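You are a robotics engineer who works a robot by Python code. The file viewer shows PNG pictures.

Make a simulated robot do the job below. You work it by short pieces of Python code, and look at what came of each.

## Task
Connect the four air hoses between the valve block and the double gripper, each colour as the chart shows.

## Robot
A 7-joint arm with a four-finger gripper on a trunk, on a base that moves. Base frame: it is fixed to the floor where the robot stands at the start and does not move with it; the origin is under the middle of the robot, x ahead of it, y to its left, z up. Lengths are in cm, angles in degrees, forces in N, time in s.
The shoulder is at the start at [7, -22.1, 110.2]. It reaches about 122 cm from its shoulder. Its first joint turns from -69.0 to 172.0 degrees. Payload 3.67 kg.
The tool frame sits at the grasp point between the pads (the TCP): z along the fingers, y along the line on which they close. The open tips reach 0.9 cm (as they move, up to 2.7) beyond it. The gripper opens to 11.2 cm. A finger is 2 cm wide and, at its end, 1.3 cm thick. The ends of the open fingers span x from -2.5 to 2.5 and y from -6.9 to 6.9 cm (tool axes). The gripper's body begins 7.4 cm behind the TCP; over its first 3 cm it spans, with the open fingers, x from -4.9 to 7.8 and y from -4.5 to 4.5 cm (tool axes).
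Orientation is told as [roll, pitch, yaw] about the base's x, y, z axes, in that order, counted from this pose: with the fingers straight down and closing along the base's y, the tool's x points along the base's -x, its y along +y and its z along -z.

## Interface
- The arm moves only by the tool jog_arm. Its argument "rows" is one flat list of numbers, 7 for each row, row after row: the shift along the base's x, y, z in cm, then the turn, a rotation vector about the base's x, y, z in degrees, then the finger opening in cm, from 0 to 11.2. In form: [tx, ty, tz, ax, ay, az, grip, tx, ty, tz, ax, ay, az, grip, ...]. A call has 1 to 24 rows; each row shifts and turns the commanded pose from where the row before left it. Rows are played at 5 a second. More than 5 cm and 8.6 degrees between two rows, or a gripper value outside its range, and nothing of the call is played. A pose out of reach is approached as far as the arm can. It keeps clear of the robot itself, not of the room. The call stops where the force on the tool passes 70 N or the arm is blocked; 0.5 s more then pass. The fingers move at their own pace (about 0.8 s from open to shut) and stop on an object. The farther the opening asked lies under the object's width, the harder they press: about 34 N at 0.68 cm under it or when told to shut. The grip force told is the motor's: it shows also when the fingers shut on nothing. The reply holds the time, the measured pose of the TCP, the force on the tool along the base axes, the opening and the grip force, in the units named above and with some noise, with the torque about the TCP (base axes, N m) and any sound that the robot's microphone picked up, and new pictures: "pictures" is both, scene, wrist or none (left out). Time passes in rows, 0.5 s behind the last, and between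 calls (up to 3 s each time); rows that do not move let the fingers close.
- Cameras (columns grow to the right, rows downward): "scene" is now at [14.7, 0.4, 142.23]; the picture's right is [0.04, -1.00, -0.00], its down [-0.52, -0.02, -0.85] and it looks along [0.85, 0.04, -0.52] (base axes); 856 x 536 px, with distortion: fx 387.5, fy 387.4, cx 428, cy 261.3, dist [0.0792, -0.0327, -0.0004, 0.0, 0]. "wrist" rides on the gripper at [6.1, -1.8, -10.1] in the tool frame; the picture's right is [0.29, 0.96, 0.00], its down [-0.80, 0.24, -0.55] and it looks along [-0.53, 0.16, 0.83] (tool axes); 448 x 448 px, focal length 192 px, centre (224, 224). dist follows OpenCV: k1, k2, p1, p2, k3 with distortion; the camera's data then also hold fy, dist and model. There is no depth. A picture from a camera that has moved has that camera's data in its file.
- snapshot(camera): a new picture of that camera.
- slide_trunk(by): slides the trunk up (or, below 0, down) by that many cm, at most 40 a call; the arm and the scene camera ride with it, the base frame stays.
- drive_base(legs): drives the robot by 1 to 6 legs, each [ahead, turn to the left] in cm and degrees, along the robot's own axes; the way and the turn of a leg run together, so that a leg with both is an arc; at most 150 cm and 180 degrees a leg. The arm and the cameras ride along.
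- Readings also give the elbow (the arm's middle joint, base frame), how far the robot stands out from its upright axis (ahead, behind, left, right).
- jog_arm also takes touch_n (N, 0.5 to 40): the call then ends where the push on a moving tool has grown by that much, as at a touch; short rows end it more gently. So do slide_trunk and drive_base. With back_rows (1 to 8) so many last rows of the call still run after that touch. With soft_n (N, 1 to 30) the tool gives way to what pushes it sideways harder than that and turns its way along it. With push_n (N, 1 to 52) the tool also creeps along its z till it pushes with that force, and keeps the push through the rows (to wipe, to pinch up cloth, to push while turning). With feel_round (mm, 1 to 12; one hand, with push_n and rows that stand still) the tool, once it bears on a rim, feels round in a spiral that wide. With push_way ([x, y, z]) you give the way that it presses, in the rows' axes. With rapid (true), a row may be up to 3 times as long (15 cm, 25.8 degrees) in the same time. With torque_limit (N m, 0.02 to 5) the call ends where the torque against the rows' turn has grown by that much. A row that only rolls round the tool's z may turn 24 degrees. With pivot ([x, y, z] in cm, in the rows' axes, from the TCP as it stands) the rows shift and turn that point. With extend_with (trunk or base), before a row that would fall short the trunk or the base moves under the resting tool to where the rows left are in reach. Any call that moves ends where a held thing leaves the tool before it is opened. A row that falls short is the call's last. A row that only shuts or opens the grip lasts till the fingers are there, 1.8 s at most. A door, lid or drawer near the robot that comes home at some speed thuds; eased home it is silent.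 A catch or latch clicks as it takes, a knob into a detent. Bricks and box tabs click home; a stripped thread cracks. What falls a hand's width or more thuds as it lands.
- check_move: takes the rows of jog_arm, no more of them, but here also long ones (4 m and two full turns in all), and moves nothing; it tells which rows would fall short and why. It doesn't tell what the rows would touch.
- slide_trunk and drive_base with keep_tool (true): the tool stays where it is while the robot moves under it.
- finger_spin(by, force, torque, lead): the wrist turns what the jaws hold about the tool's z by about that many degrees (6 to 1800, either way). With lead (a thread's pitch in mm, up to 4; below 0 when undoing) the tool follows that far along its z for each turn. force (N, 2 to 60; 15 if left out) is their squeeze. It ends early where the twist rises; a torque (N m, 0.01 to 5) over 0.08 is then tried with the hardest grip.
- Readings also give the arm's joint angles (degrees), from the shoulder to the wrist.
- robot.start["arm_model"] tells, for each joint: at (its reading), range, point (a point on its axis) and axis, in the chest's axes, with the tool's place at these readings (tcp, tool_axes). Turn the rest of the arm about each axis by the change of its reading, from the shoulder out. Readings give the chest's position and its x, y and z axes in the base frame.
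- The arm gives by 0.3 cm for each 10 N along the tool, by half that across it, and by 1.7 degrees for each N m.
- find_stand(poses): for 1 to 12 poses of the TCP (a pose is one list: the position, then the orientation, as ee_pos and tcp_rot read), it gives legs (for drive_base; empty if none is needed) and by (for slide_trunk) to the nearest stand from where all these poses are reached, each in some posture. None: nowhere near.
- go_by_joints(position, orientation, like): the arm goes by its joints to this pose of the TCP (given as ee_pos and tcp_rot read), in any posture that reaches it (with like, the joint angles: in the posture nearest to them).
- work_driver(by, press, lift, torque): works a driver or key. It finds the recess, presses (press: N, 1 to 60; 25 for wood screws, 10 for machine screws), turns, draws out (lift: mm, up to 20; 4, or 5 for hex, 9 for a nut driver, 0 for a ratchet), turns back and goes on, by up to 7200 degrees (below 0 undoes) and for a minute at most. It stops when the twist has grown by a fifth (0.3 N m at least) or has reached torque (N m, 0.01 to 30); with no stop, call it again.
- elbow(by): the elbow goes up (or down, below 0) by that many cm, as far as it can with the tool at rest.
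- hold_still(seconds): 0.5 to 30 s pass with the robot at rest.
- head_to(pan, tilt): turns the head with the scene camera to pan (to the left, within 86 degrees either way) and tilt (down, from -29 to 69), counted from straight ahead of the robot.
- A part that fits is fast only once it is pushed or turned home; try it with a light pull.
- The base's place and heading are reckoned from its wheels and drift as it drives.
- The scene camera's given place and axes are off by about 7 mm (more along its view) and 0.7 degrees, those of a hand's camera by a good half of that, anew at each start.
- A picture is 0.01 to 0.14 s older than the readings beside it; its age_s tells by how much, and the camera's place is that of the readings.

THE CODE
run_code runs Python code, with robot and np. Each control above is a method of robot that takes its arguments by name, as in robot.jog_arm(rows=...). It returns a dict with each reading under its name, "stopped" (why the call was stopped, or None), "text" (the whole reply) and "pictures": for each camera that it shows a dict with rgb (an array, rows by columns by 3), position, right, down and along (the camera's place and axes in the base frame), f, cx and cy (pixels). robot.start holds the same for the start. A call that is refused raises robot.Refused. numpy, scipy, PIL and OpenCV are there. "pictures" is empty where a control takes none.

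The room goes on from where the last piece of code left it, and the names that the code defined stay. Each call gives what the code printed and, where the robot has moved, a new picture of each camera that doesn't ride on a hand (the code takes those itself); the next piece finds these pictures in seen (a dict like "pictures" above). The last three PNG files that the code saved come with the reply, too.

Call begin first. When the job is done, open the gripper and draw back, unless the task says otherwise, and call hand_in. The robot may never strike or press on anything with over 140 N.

Request:
begin()

```text
The code runs in /workdir/runs/start0.
clock: 0.0
ee_pos: [45.7, 31.72, 122.8]
tcp_rot: [-0.1, 0.0, 0.0]
force: [0.2, 0.6, -0.6]
ft_torque: [0.02, -0.02, 0.0]
gripper_width: 11.17
grasp_force: 0.0
joint angles: [124.4, -2.7, 97.6, 92.0, 124.6, 93.6, -81.8]
elbow: [49.27, -16.19, 139.88]
trunk travel left (down, up): [-55.0, 29.0]
robot x, y, heading: [-0.24, -0.08, 0.1]
stands out: [58.1, 28.0, 39.5, 30.0]
chest position: [-0.05, -0.01, 110.21]
chest axes: [[1.0, 0.0, -0.0002], [0.0, 1.0, 0.0001], [0.0002, -0.0001, 1.0]]
head pan, tilt: [2.4, 31.3]
at 0 s; pictures: scene
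```

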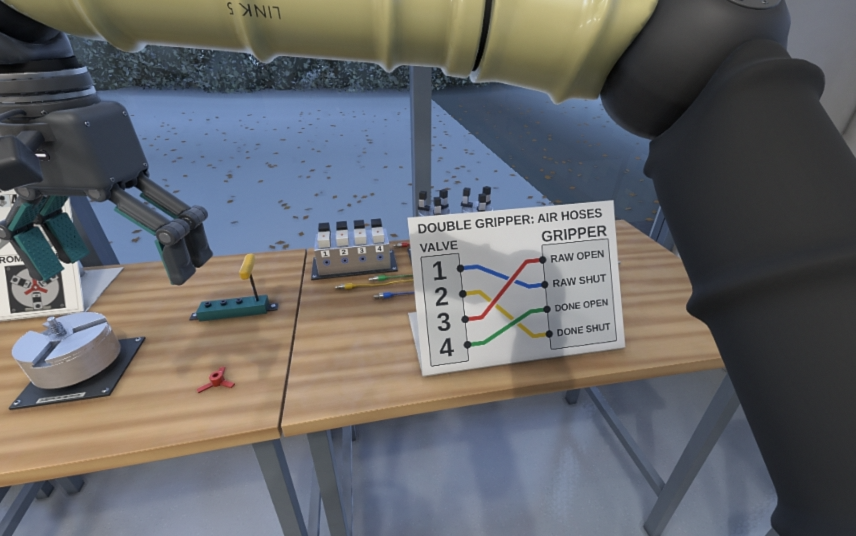

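```python
from PIL import Image
import cv2, json
s=robot.start
print({k:v for k,v in s.items() if k not in('pictures','text')})
p=s['pictures']
for k,v in p.items():
    print(k,{a:b for a,b in v.items() if a!='rgb'})
r=robot.snapshot(camera='scene')
im=r['pictures']['scene']['rgb']
Image.fromarray(im[160:400,280:660]).resize((1520,960),Image.LANCZOS).save('a.png')
r=robot.snapshot(camera='wrist')
Image.fromarray(r['pictures']['wrist']['rgb']).resize((896,896),Image.LANCZOS).save('b.png')
print({a:b for a,b in r['pictures']['wrist'].items() if a!='rgb'})
```

```text
{'stopped': None, 'clock': 0.0, 'ee_pos': [45.7, 31.72, 122.8], 'tcp_rot': [-0.1, 0.0, 0.0], 'force': [0.2, 0.6, -0.6], 'ft_torque': [0.02, -0.02, 0.0], 'gripper_width': 11.17, 'grasp_force': 0.0, 'joint angles': [124.4, -2.7, 97.6, 92.0, 124.6, 93.6, -81.8], 'elbow': [49.27, -16.19, 139.88], 'trunk travel left (down, up)': [-55.0, 29.0], 'robot x, y, heading': [-0.24, -0.08, 0.1], 'stands out': [58.1, 28.0, 39.5, 30.0], 'chest position': [-0.05, -0.01, 110.21], 'chest axes': [[1.0, 0.0, -0.0002], [0.0, 1.0, 0.0001], [0.0002, -0.0001, 1.0]], 'head pan, tilt': [2.4, 31.3], 'arm_model': {'at': [124.43, -2.72, 97.61, 92.0, 124.6, 93.58, -81.76], 'range': [[-66.0, 170.0], [-23.0, 147.0], [-147.0, 147.0], [2.0, 144.0], [-164.0, 164.0], [-115.0, 115.0], [-172.0, 172.0]], 'point': [[6.98, -13.61, 0.01], [6.98, -22.14, 0.01], [19.83, -21.4, 8.82], [49.4, -16.05, 29.69], [50.21, -0.58, 32.73], [45.57, 31.66, 34.78], [45.57, 31.66, 29.28]], 'axis': [[0.0, -1.0, 0.0001], [0.5656, 0.0, -0.8247], [0.8238, 0.0474, 0.5649], [-0.5554, -0.1322, 0.821], [-0.1423, 0.9878, 0.0628], [-0.9898, -0.1425, -0.0008], [0.0008, 0.0004, -1.0]], 'slides': [False, False, False, False, False, False, False], 'tcp': [45.59, 31.67, 12.63], 'tool_axes':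 [[-1.0, 0.0008, -0.0008], [0.0008, 1.0, 0.0004], [0.0008, 0.0004, -1.0]]}}
scene {'position': array([ 14.7 ,   0.4 , 142.23]), 'right': array([ 4.140e-02, -9.991e-01, -1.000e-04]), 'down': array([-0.5189, -0.0214, -0.8546]), 'along': array([ 0.8538,  0.0354, -0.5194]), 'f': 387.5, 'cx': 428.0, 'cy': 261.3, 'fy': 387.4, 'dist': array([ 0.0792, -0.0327, -0.0004,  0.    ,  0.    ]), 'model': 'radial', 'age_s': 0.026}
wrist {'position': array([ 39.36,  29.91, 132.78]), 'right': array([-0.2859,  0.9582,  0.0016]), 'down': array([0.7978, 0.2371, 0.5544]), 'along': array([ 0.5308,  0.1597, -0.8323]), 'f': 192.3, 'cx': 224.0, 'cy': 224.0, 'age_s': 0.034}
{'position': array([ 39.36,  29.91, 132.78]), 'right': array([-0.2859,  0.9582,  0.0016]), 'down': array([0.7978, 0.2371, 0.5544]), 'along': array([ 0.5308,  0.1597, -0.8323]), 'f': 192.3, 'cx': 224.0, 'cy': 224.0, 'age_s': 0.034}
at 0 s; pictures: a.png, b.png
```

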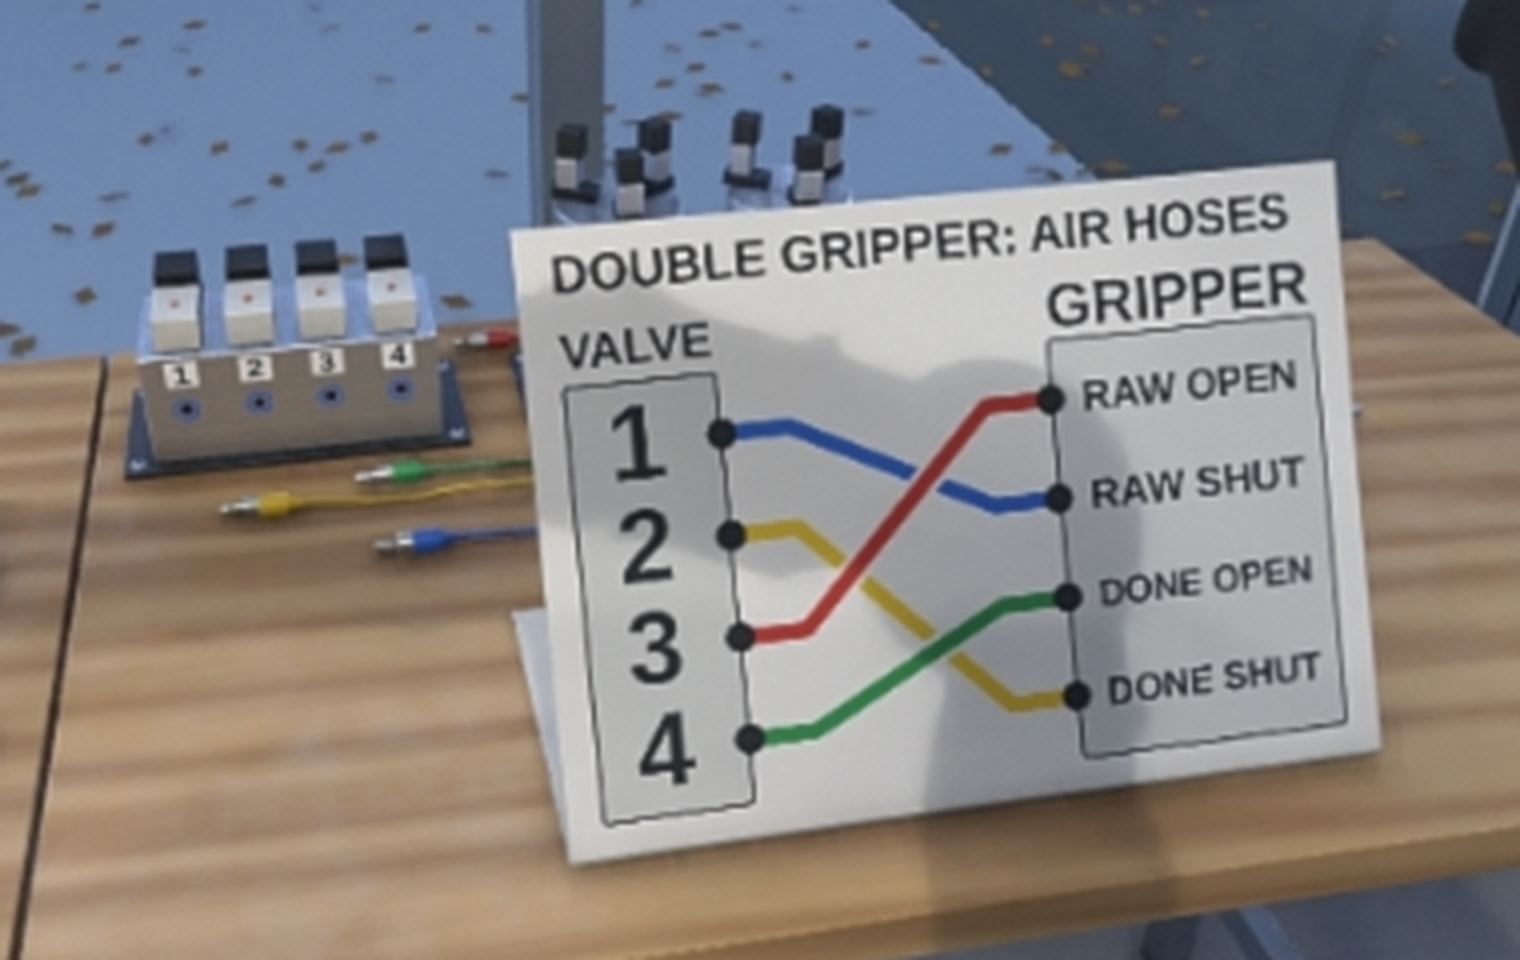

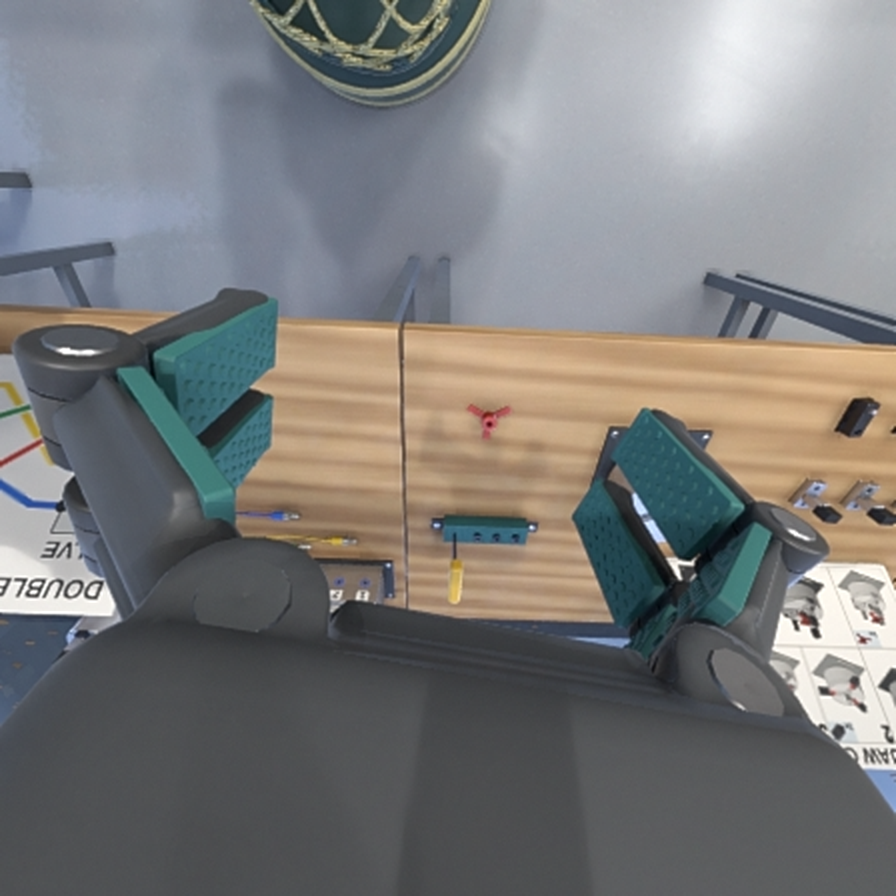

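```python
from scipy.spatial.transform import Rotation as Rot
np.set_printoptions(precision=2,suppress=True,linewidth=160)
def ray(c,u,v):
    if 'dist' in c and c.get('dist') is not None:
        K=np.array([[c['f'],0,c['cx']],[0,c.get('fy',c['f']),c['cy']],[0,0,1]])
        x,y=cv2.undistortPoints(np.array([[[u,v]]],float),K,np.array(c['dist'],float))[0,0]
    else:
        x,y=(u-c['cx'])/c['f'],(v-c['cy'])/c['f']
    d=x*np.array(c['right'])+y*np.array(c['down'])+np.array(c['along'])
    return np.array(c['position'],float),d/np.linalg.norm(d)
def proj(c,P):
    P=np.atleast_2d(P)-np.array(c['position'])
    q=np.stack([P@c['right'],P@c['down'],P@c['along']],1)
    x,y=q[:,0]/q[:,2],q[:,1]/q[:,2]
    if 'dist' in c:
        k1,k2,p1,p2,k3=c['dist'];r2=x*x+y*y
        f=1+k1*r2+k2*r2**2+k3*r2**3
        x,y=x*f+2*p1*x*y+p2*(r2+2*x*x),y*f+p1*(r2+2*y*y)+2*p2*x*y
    return np.stack([c['cx']+c['f']*x,c['cy']+c.get('fy',c['f'])*y],1)
def onz(c,u,v,z):
    o,d=ray(c,u,v); return o+d*(z-o[2])/d[2]
def tri(obs):
    A=np.zeros((3,3));b=np.zeros(3)
    for c,u,v in obs:
        o,d=ray(c,u,v);M=np.eye(3)-np.outer(d,d);A+=M;b+=M@o
    P=np.linalg.solve(A,b)
    return P,[float(np.linalg.norm(proj(c,P)[0]-[u,v])) for c,u,v in obs]
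def crop(c,x0,y0,x1,y1,s,name,grid=True):
    from PIL import ImageDraw
    im=c['rgb'] if isinstance(c,dict) else c
    I=Image.fromarray(im[y0:y1,x0:x1]).resize((int((x1-x0)*s),int((y1-y0)*s)),Image.BICUBIC)
    if grid:
        D=ImageDraw.Draw(I); st=10 if s>=6 else 20 if s>=3 else 50
        for x in range((x0//st+1)*st,x1,st):
            X=(x-x0+.5)*s; D.line([X,0,X,8],fill=(255,0,255)); D.text((X+2,8),str(x),fill=(255,0,255))
        for y in range((y0//st+1)*st,y1,st):
            Y=(y-y0+.5)*s; D.line([0,Y,8,Y],fill=(255,0,255)); D.text((10,Y-5),str(y),fill=(255,0,255))
    if name: I.save(name)
    return I
S0=robot.snapshot(camera='scene')['pictures']['scene']
W0=r['pictures']['wrist']
r=robot.slide_trunk(by=28)
print(r['text'])
r=robot.head_to(pan=-5,tilt=45)
S1=r['pictures']['scene']
crop(S1,250,120,650,380,4,'a.png')
```

```text
clock: 4.1
ee_pos: [45.77, 31.69, 150.7]
tcp_rot: [-0.1, 0.0, -0.1]
force: [0.5, 0.8, 0.4]
ft_torque: [-0.04, 0.01, -0.02]
gripper_width: 11.17
grasp_force: 0.1
joint angles: [124.5, -2.7, 97.7, 91.8, 124.7, 93.7, -81.9]
elbow: [49.5, -16.07, 167.66]
trunk travel left (down, up): [-83.0, 1.0]
robot x, y, heading: [-0.24, -0.08, 0.1]
stands out: [58.1, 28.0, 39.4, 30.0]
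chest position: [0.16, -0.12, 137.88]
chest axes: [[1.0, 0.0, -0.0003], [0.0, 1.0, 0.0002], [0.0003, -0.0002, 1.0]]
head pan, tilt: [2.4, 31.3]
at 5 s; pictures: scene, a.png
```

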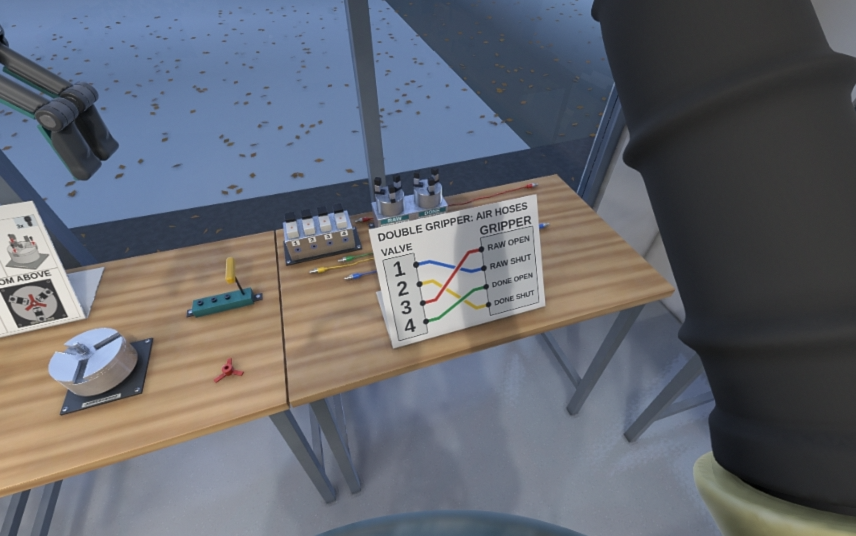

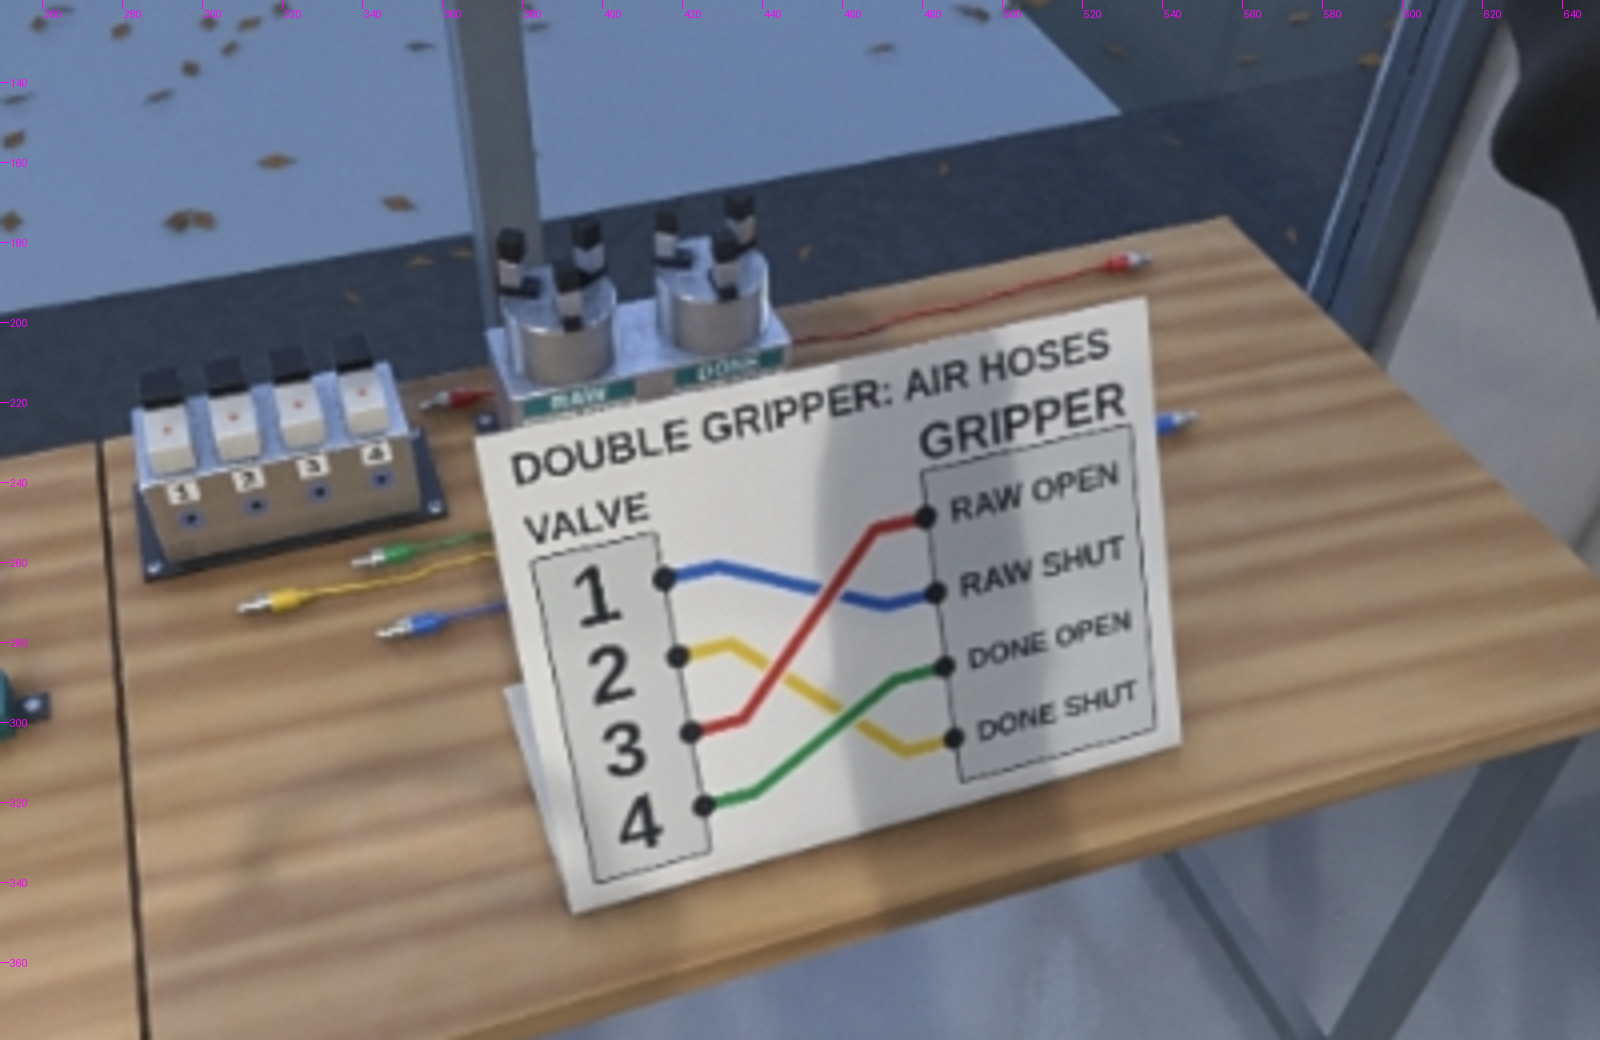

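```python
pts={'cTL':((407.3,217),(368.5,228.5)),'cTR':((613,199.7),(535.8,193.8)),'cBL':((422,375.3),(393,347.7)),'cBR':((624.7,346.8),(544.8,305.5)),
'v1':((326.2,261.7),(297.3,249.2)),'v4':((379.5,256.5),(344.8,239.1)),'yel':((335,287),(309,271.5)),'grn':((369,278.5),(337.5,259.5)),'blu':((373.5,296),(343.5,278)),'red':((393,245),(354.5,220.5)),
'plateBL':((311,279),(285.2,264.7)),'plateBR':((397,270),(361,248.3)),'cbase':((408,313),(375.8,291.5)),'tfront':((281,427),(288.5,402)),'tback':((305.5,249.5),(274.5,229.5))}
for k,(a,b) in pts.items():
    print(k,*tri([(S0,*a),(S1,*b)]))
```

```text
cTL [ 81.43   6.96 111.33] [0.6344864143875456, 0.540260745956551]
cTR [ 91.23 -34.12 111.27] [0.17665673446372712, 0.1486252899399033]
cBL [66.97  3.53 84.9 ] [0.9996892072412765, 0.788415274248845]
cBR [ 77.09 -37.87  84.52] [0.45866794093456487, 0.33331967625319436]
v1 [99.38 30.1  89.95] [0.3863492702506098, 0.3448947701531722]
v4 [103.    16.85  89.69] [0.4990937881949332, 0.4471304421952744]
yel [94.14 27.04 85.75] [0.44874362748427127, 0.39562188821399424]
grn [98.86 19.34 85.35] [0.28299983697276, 0.24980904046823385]
blu [90.82 16.9  85.66] [0.043441087459482323, 0.020255560370010535]
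red [116.77  15.11  85.63] [0.32508292694813795, 0.2960858527314974]
plateBL [97.75 34.28 85.55] [0.15973087111531475, 0.1364541176055343]
plateBR [103.15  12.47  85.44] [0.1568672936878256, 0.13712170177691577]
cbase [85.6   7.89 84.85] [0.5464059026680286, 0.4636882409666887]
tfront [55.6  26.52 84.49] [0.361233611086107, 0.2789494451430237]
tback [116.48  41.58  83.65] [1.1423113105699956, 1.0652397934329023]
at 5 s; pictures: none, as the robot has not moved
```

```python
r=robot.drive_base(legs=[[0,20.7],[25.4,0],[0,-6.9]])
print(r['text'])
r=robot.head_to(pan=-15,tilt=52)
S2=r['pictures']['scene']
crop(S2,230,100,730,400,3.2,'a.png')
```

```text
clock: 9.4
ee_pos: [60.96, 50.61, 150.77]
tcp_rot: [0.0, 0.1, 13.6]
force: [-0.1, -0.4, -0.1]
ft_torque: [-0.04, -0.05, -0.02]
gripper_width: 11.17
grasp_force: 0.1
joint angles: [124.5, -2.7, 97.7, 91.8, 124.7, 93.7, -81.9]
elbow: [75.86, 4.96, 168.0]
trunk travel left (down, up): [-82.8, 1.2]
robot x, y, heading: [24.07, 8.9, 13.7]
stands out: [58.0, 28.0, 39.6, 30.0]
chest position: [24.06, 9.08, 138.01]
chest axes: [[0.972, 0.235, 0.0001], [-0.235, 0.972, -0.0006], [-0.0002, 0.0006, 1.0]]
head pan, tilt: [-4.9, 45.0]
at 11 s; pictures: scene, a.png
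```

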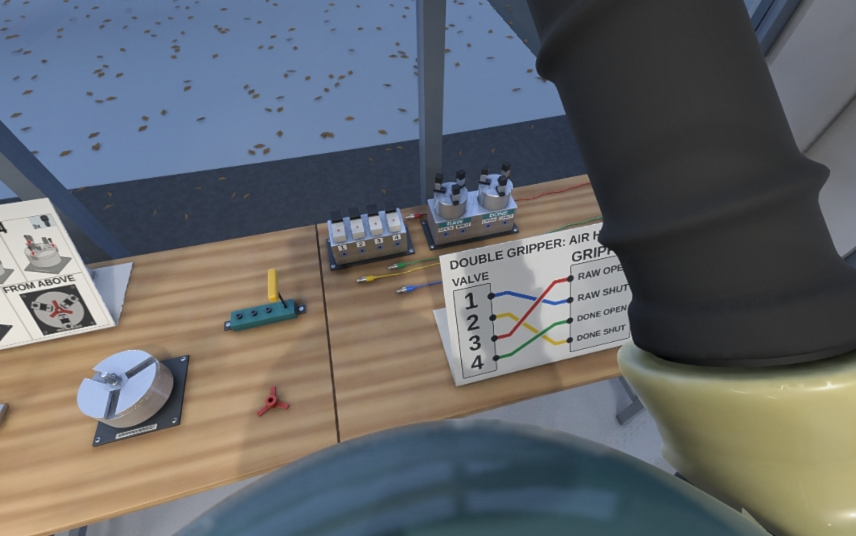

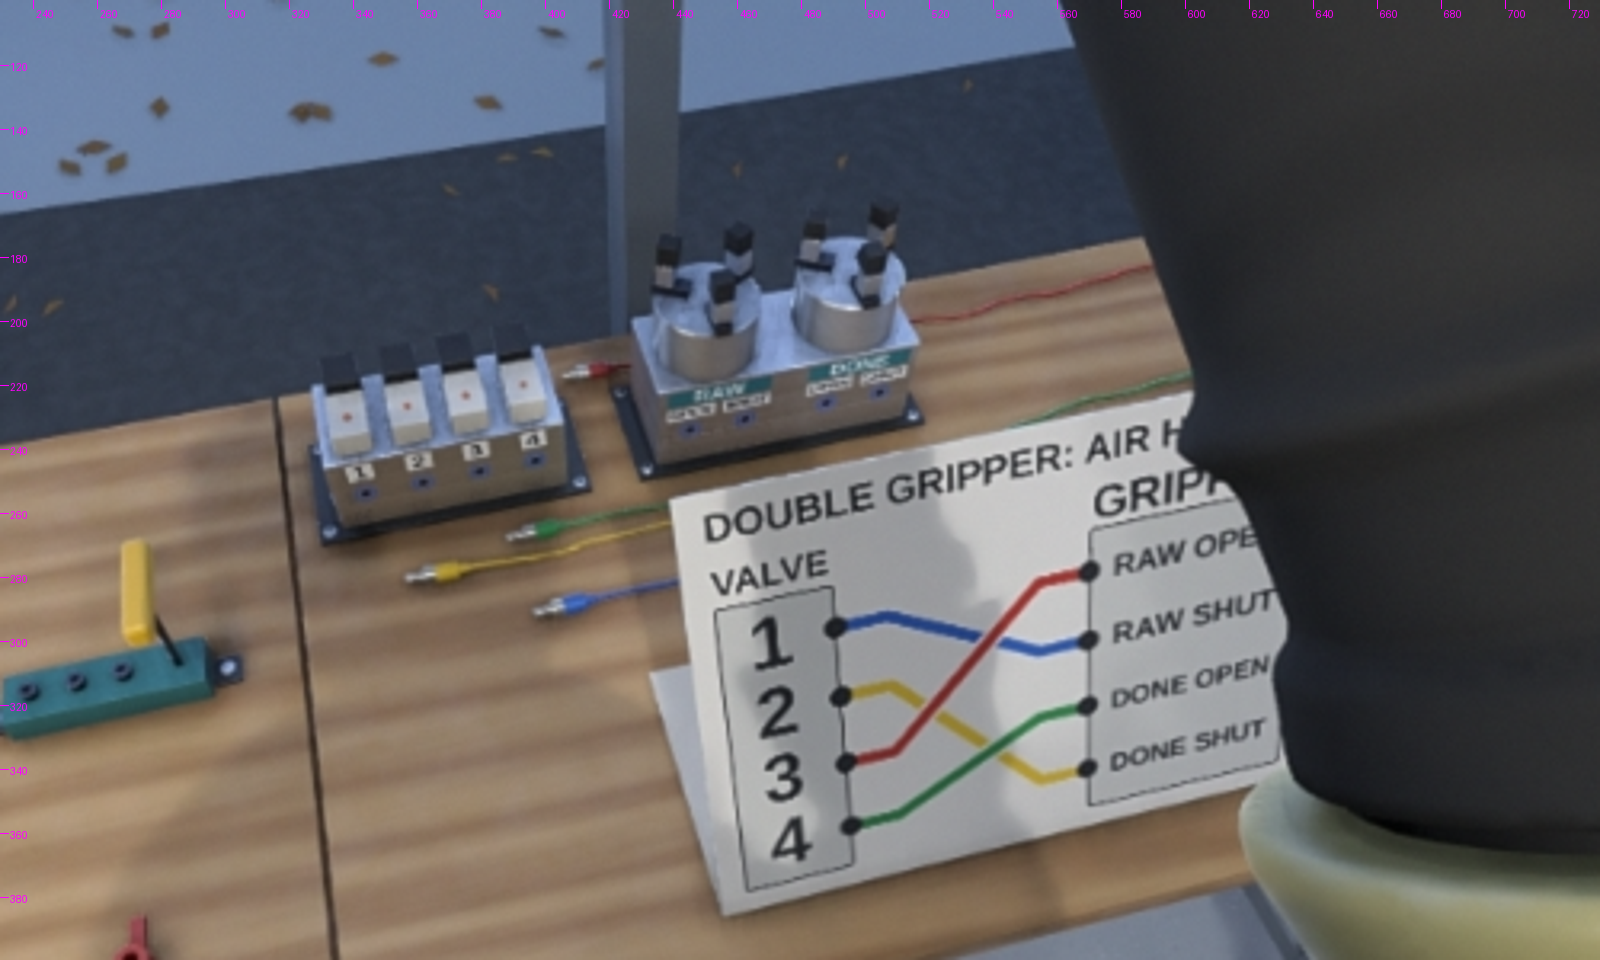

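```python
TH=13.9
RT=Rot.from_euler('z',TH,degrees=True).as_matrix()   # table->base
def B(p): return RT@np.array(p,float)
def T(p): return np.array(p,float)@RT
R0=np.diag([-1.,1,-1])
def Rof(rpy): return Rot.from_euler('xyz',rpy,degrees=True).as_matrix()@R0
def rpyof(R): return Rot.from_matrix(R@R0).as_euler('xyz',degrees=True)
def Rt(yaw=0,pitch=0,roll=0):
    # orientation in base from table-relative yaw, then lean
    return RT@Rot.from_euler('xyz',[roll,pitch,yaw],degrees=True).as_matrix()@R0
st={'grip':11.2}
def upd(r):
    st['r']=r; st['p']=np.array(r['ee_pos'],float); st['R']=Rof(r['tcp_rot']); return r
def show(r=None):
    r=r or st['r']
    Rr=RT.T@Rof(r['tcp_rot'])
    print('t',r['clock'],'uvz',T(r['ee_pos']),'rpy',rpyof(Rr),'F',T(r['force']),'Tq',T(r['ft_torque']),'w',r['gripper_width'],'g',r['grasp_force'],'stop',r['stopped'],'q',r['joint angles'],'elb',T(r['elbow']), {k:r[k] for k in r if 'sound' in k or 'heard' in k})
def mkrows(p0,R0_,p1,R1,g,step=3.0,astep=7.0,n=None):
    d=p1-p0; rv=Rot.from_matrix(R1@R0_.T).as_rotvec(degrees=True)
    n=n or max(1,int(np.ceil(np.linalg.norm(d)/step)),int(np.ceil(np.linalg.norm(rv)/astep)))
    return [list(d/n)+list(rv/n)+[g] for _ in range(n)]
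def flat(rows): return [float(x) for r_ in rows for x in r_]
def play(rows,**kw):
    for i in range(0,len(rows),24):
        r=upd(robot.jog_arm(rows=flat(rows[i:i+24]),**kw))
        if r['stopped']: print('STOP',r['stopped']); break
    return r
def goto(uvz,R=None,g=None,step=3.0,astep=7.0,quiet=False,**kw):
    if g is not None: st['grip']=g
    R=st['R'] if R is None else R
    r=play(mkrows(st['p'],st['R'],B(uvz),R,st['grip'],step,astep),**kw)
    if not quiet: show(r)
    return r
def chk(uvz,R):
    rows=mkrows(st['p'],st['R'],B(uvz),R,st['grip'],n=12)
    return robot.check_move(rows=flat(rows))['text']
def wsnap():
    c=robot.snapshot(camera='wrist')['pictures']['wrist']; c['tcp']=st['p'].copy(); c['R']=st['R'].copy(); return c
r=upd(robot.hold_still(seconds=0.5)); show()
print(chk([95,5,125],Rt()))
for k,(a,b) in {'r_open':((445,234),0),'d_shut':((504,222),0),'v1':((344,253.5),0),'v4':((396.5,243.5),0)}.items(): print(k,T(onz(S2,*a,89.8)))
```

```text
t 11.1 uvz [ 71.34  34.39 150.72] rpy [ 0.   0.1 -0.3] F [-0.82 -0.    0.3 ] Tq [ 0.01  0.02 -0.03] w 11.17 g 0.1 stop None q [124.5, -2.7, 97.7, 91.8, 124.7, 93.7, -81.9] elb [ 74.83 -13.41 168.  ] {}
every row is in reach
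r_open [103.92 -21.93  89.8 ]
d_shut [103.84 -38.69  89.8 ]
v1 [104.32   4.87  89.8 ]
v4 [104.08  -8.75  89.8 ]
at 11 s; pictures: scene
```

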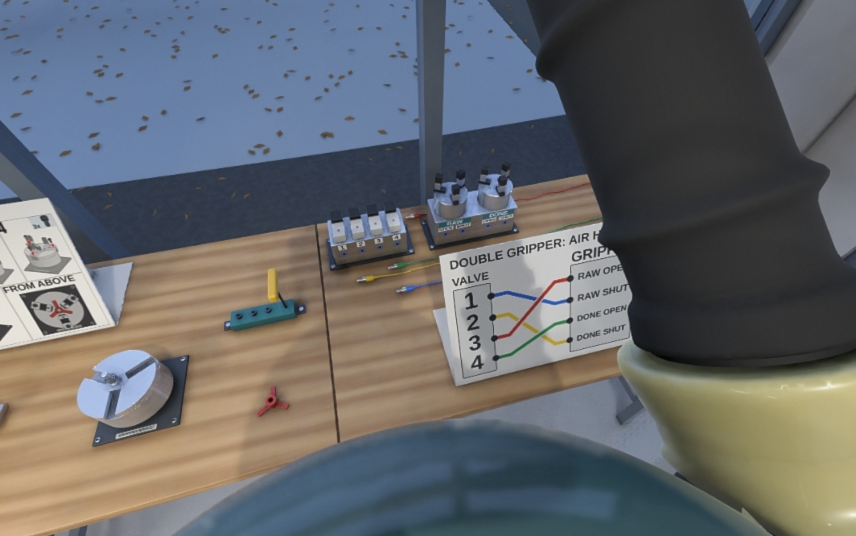

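```python
goto([96,0,122],Rt())
W1=wsnap(); crop(W1,0,0,448,448,2.4,'a.png')
```

```text
t 15.2 uvz [ 95.83  -0.07 122.1 ] rpy [-0.1 -0.4  0.2] F [ 0.56  0.17 -0.2 ] Tq [-0.02  0.01 -0.01] w 11.17 g 0.1 stop None q [104.1, 32.2, 79.3, 105.4, 100.4, 83.8, -109.0] elb [ 76.91 -44.35 148.72] {}
at 15 s; pictures: scene, a.png
```

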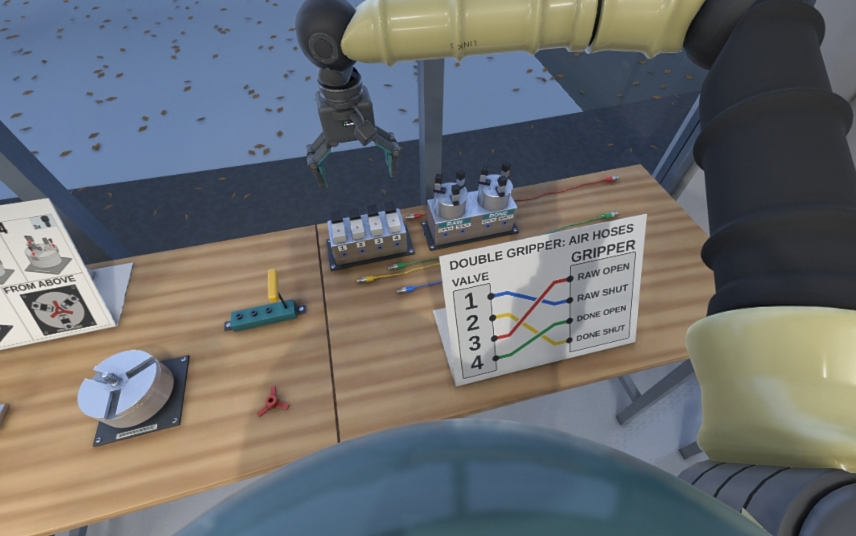

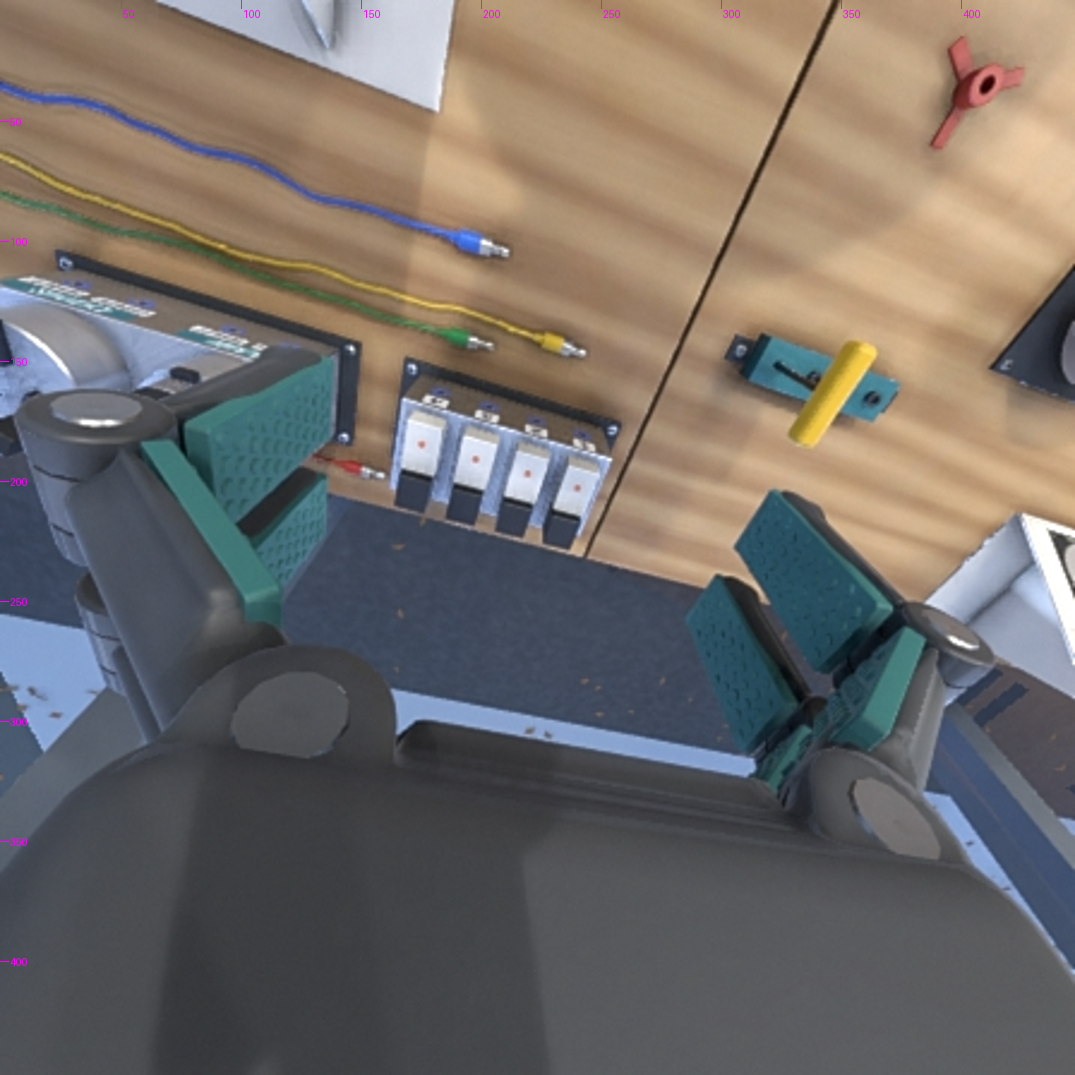

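```python
r=upd(robot.elbow(by=12)); show()
goto([96,-30,122],Rt())
W2=wsnap(); crop(W2,0,0,448,448,2.4,'a.png')
goto([96,-62,122],Rt())
W3=wsnap(); crop(W3,0,0,448,448,2.4,'b.png')
```

```text
t 16.7 uvz [ 95.9   -0.16 121.9 ] rpy [-0.1 -0.4  0.1] F [-0.41 -0.41 -0.1 ] Tq [-0.02 -0.03  0.02] w 11.17 g 0.0 stop None q [118.8, 27.5, 60.3, 105.3, 111.5, 69.7, -113.1] elb [ 74.95 -40.58 159.72] {}
t 19.3 uvz [ 96.03 -29.95 122.06] rpy [ 0.2  0.2 -0.2] F [ 0.56 -0.65 -0.1 ] Tq [0.01 0.03 0.  ] w 11.17 g 0.0 stop None q [124.3, 54.9, 52.3, 107.7, 106.2, 76.6, -135.6] elb [ 60.16 -60.36 154.37] {}
t 22.8 uvz [ 96.04 -61.63 122.24] rpy [-0.2 -0.1  0.3] F [-0.15 -0.17  0.1 ] Tq [ 0.02  0.   -0.02] w 11.17 g 0.2 stop None q [127.5, 72.0, 48.9, 89.1, 100.6, 85.2, -168.0] elb [ 48.4  -68.08 147.79] {}
at 23 s; pictures: scene, a.png, b.png
```

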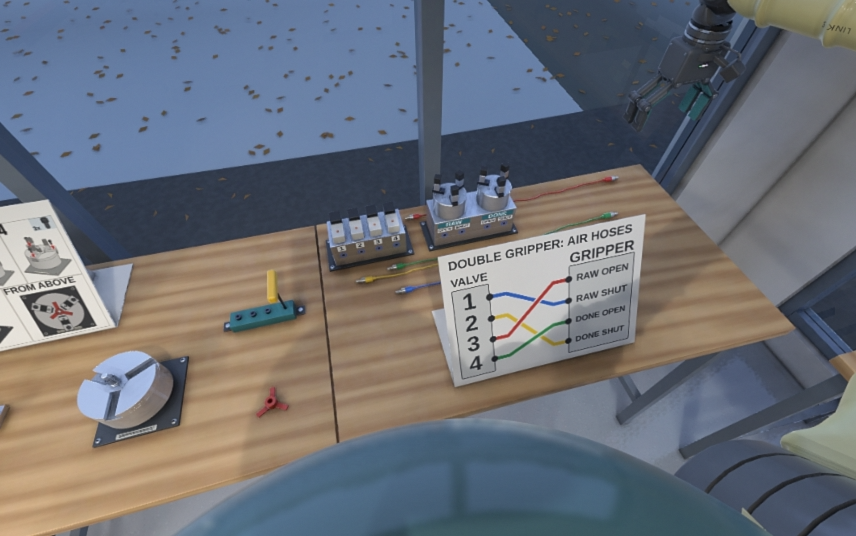

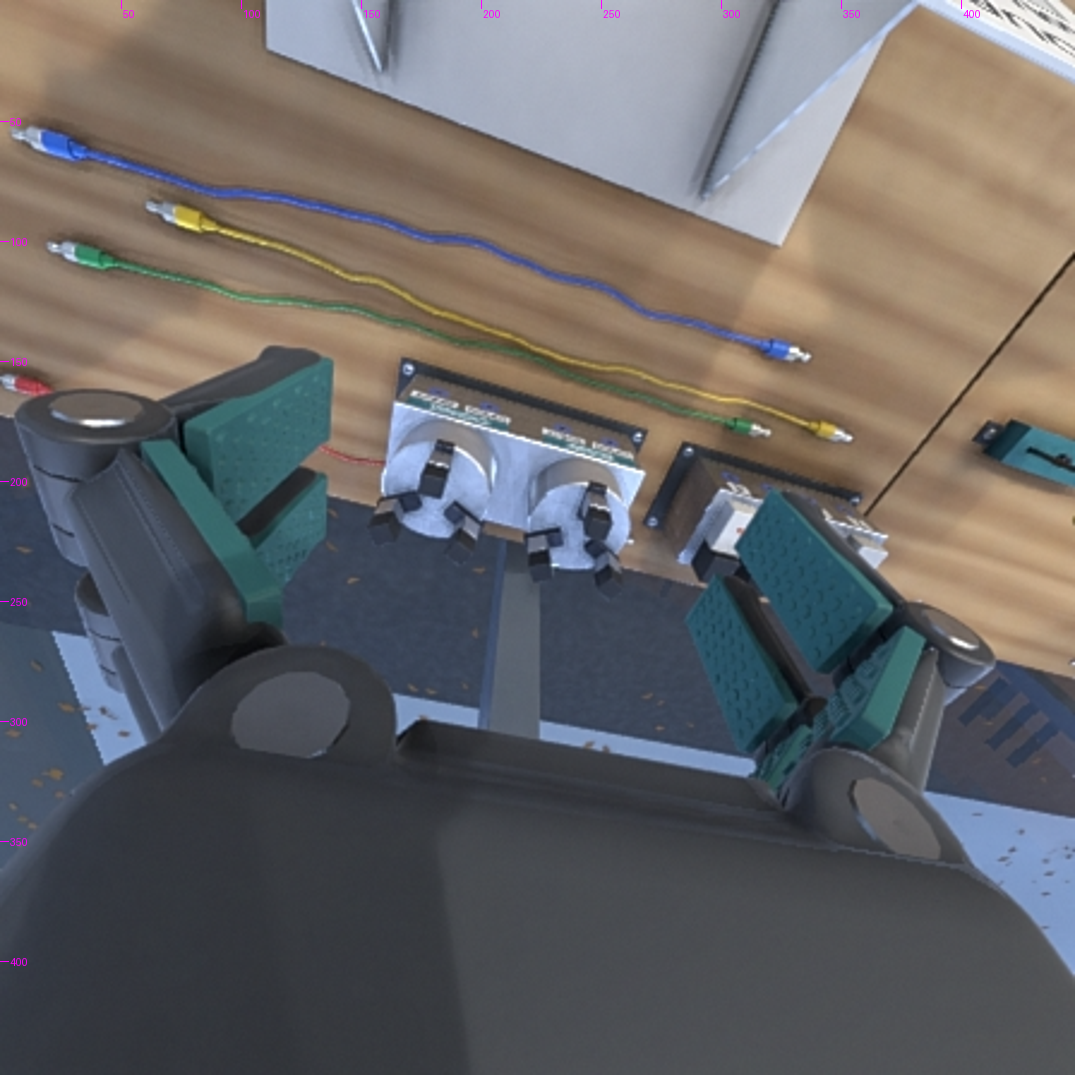

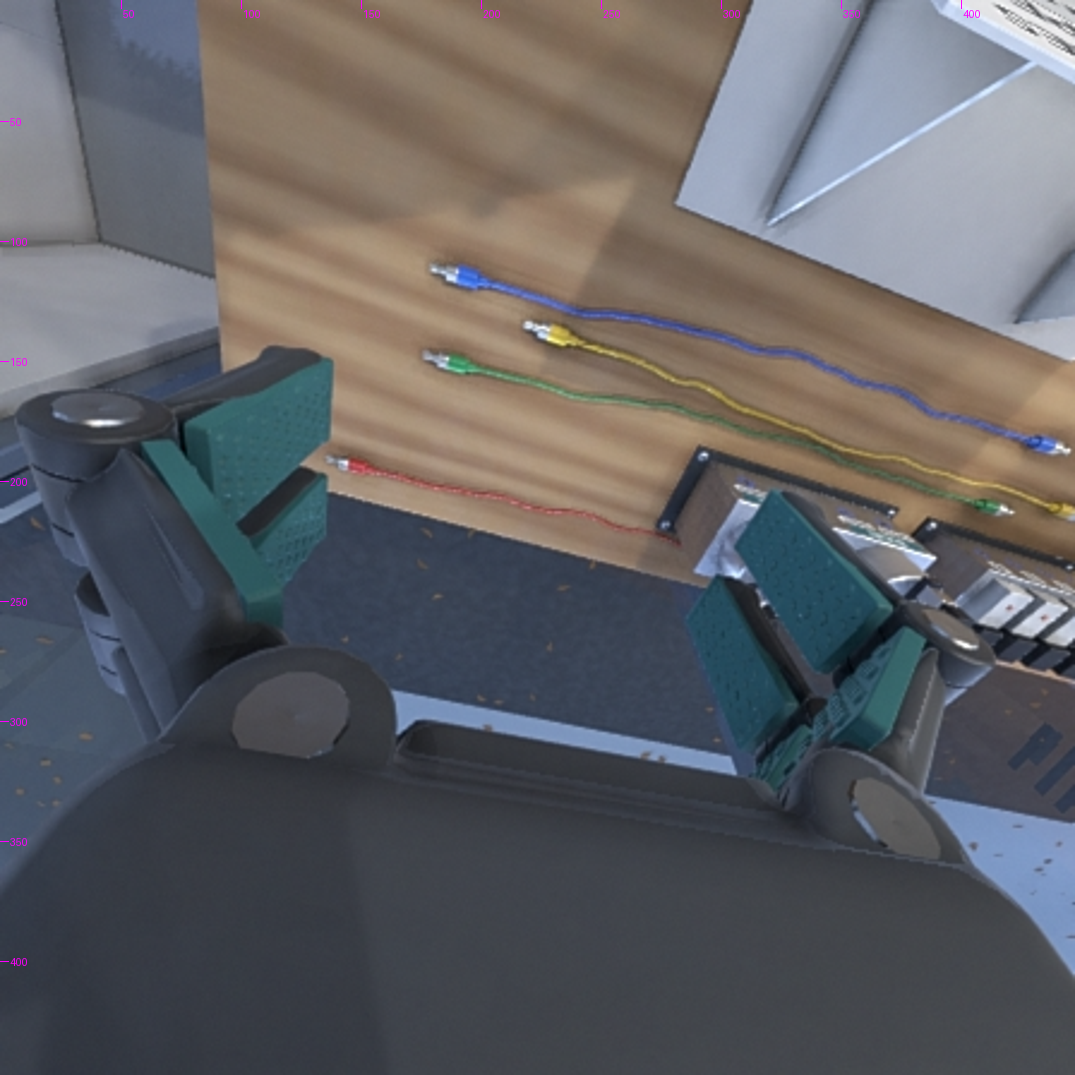

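```python
AM=robot.start['arm_model']
def fk(q,r=None):
    r=r or st['r']
    C=np.array(r['chest axes']).T; c0=np.array(r['chest position'])
    R=np.eye(3); t=np.zeros(3); P=[]
    for i in range(7):
        p=np.array(AM['point'][i]); a=np.array(AM['axis'][i]); a=a/np.linalg.norm(a)
        P.append(R@p+t)
        Ri=Rot.from_rotvec(a*np.radians(q[i]-AM['at'][i])).as_matrix()
        t=R@(p-Ri@p)+t; R=R@Ri
    P.append(R@np.array(AM['tcp'])+t)
    return np.array([C@p+c0 for p in P]), C@R@np.array(AM['tool_axes']).T
def chart_clear(r=None):
    r=r or st['r']
    P,R=fk(r['joint angles'],r); P=np.array([T(p) for p in P])
    e,w,t=P[3],P[5],P[7]
    S=np.vstack([np.linspace(e,w,30),np.linspace(w,t,15)])
    Ch=np.array([[80.5-14.7*s,v,111.3-26.6*s] for s in np.linspace(0,1,8) for v in np.linspace(-55.3,-12.9,30)])
    return round(float(np.linalg.norm(S[:,None]-Ch[None],axis=2).min()),1)
print(T(fk(st['r']['joint angles'])[0][-1]),chart_clear())
goto([92,-30,130],Rt(),step=4)
goto([75,5,135],Rt(),step=4)
q=list(st['r']['joint angles']); like=q[:4]+[q[4]-180,-q[5],q[6]+180]
try:
    r=upd(robot.go_by_joints(position=list(map(float,B([75,5,135]))),orientation=[0,0,TH],like=like)); show(); print(r['text'])
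except robot.Refused as e: print('refused',e)
```

```text
[ 95.99 -61.52 122.23] 20.0
t 25.7 uvz [ 92.03 -30.28 129.88] rpy [ 0.3  0.1 -0.2] F [ 0.9  -0.12 -0.1 ] Tq [ 0.01 -0.01  0.01] w 11.17 g 0.2 stop None q [131.4, 58.1, 54.3, 111.7, 109.7, 83.5, -134.2] elb [ 56.17 -62.1  156.17] {}
t 28.3 uvz [ 74.99   4.89 134.8 ] rpy [-0.2  0.   0.2] F [ 0.   -0.41  0.2 ] Tq [ 0.04  0.01 -0.01] w 11.17 g 0.0 stop None q [134.7, 27.4, 68.8, 125.2, 124.3, 71.4, -96.1] elb [ 67.03 -40.72 170.49] {}
t 35.6 uvz [ 74.98   4.87 135.07] rpy [-0.2  0.1  0.1] F [0.9  0.29 0.8 ] Tq [0.04 0.01 0.02] w 11.17 g 0.0 stop None q [138.3, 26.1, 65.0, 125.1, -52.9, -68.3, 81.4] elb [ 65.25 -39.34 173.24] {}
clock: 35.6
ee_pos: [71.61, 22.74, 135.07]
tcp_rot: [-0.2, 0.1, 14.0]
force: [0.8, 0.5, 0.8]
ft_torque: [0.04, 0.02, 0.02]
gripper_width: 11.17
grasp_force: 0.0
joint angles: [138.3, 26.1, 65.0, 125.1, -52.9, -68.3, 81.4]
elbow: [72.79, -22.51, 173.24]
trunk travel left (down, up): [-82.8, 1.2]
robot x, y, heading: [24.08, 8.9, 13.7]
stands out: [54.5, 28.0, 30.0, 50.9]
chest position: [24.0, 9.0, 138.06]
chest axes: [[0.972, 0.2351, -0.0001], [-0.2351, 0.972, 0.0005], [0.0002, -0.0005, 1.0]]
head pan, tilt: [-15.1, 52.0]
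at 36 s; pictures: scene
```

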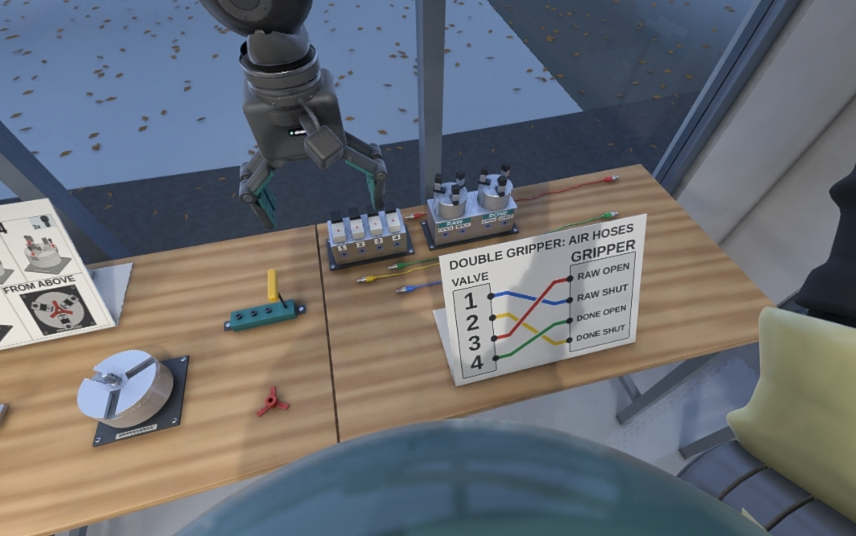

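```python
def hold(s=0.5): return upd(robot.hold_still(seconds=s))
def look(uvz,R=None,**kw):
    goto(uvz,R,quiet=True,**kw); hold(); show(); print('clear',chart_clear()); return wsnap()
goto([95,0,120],Rt(),step=4); print(chart_clear())
V={}
V['a']=look([96,-2,104],Rt())
V['b']=look([96,-2,93],Rt())
crop(V['a'],0,0,448,330,3,'a.png');crop(V['b'],0,0,448,330,3,'b.png')
```

```text
t 38.0 uvz [ 94.89   0.01 119.94] rpy [ 0.1 -0.1  0. ] F [ 0.07 -0.53  0.2 ] Tq [-0.    0.03 -0.01] w 11.17 g 0.0 stop None q [122.2, 24.9, 53.9, 106.7, -65.5, -63.5, 66.2] elb [ 74.49 -38.8  161.81] {}
21.3
t 40.8 uvz [ 96.09  -2.02 104.03] rpy [ 0.1 -0.1  0. ] F [ 0.24 -0.27  0.3 ] Tq [ 0.01 -0.   -0.03] w 11.17 g 0.1 stop None q [111.5, 23.0, 47.6, 104.5, -76.0, -53.7, 69.0] elb [ 78.85 -37.57 153.84] {}
clear 19.1
t 42.6 uvz [96.17 -1.95 92.78] rpy [ 0.1  0.  -0. ] F [-0.1  -0.39  0.1 ] Tq [ 0.02 -0.    0.  ] w 11.17 g 0.1 stop None q [103.4, 19.7, 43.7, 100.1, -82.1, -47.2, 71.6] elb [ 81.38 -34.51 147.32] {}
clear 16.8
at 43 s; pictures: scene, a.png, b.png
```

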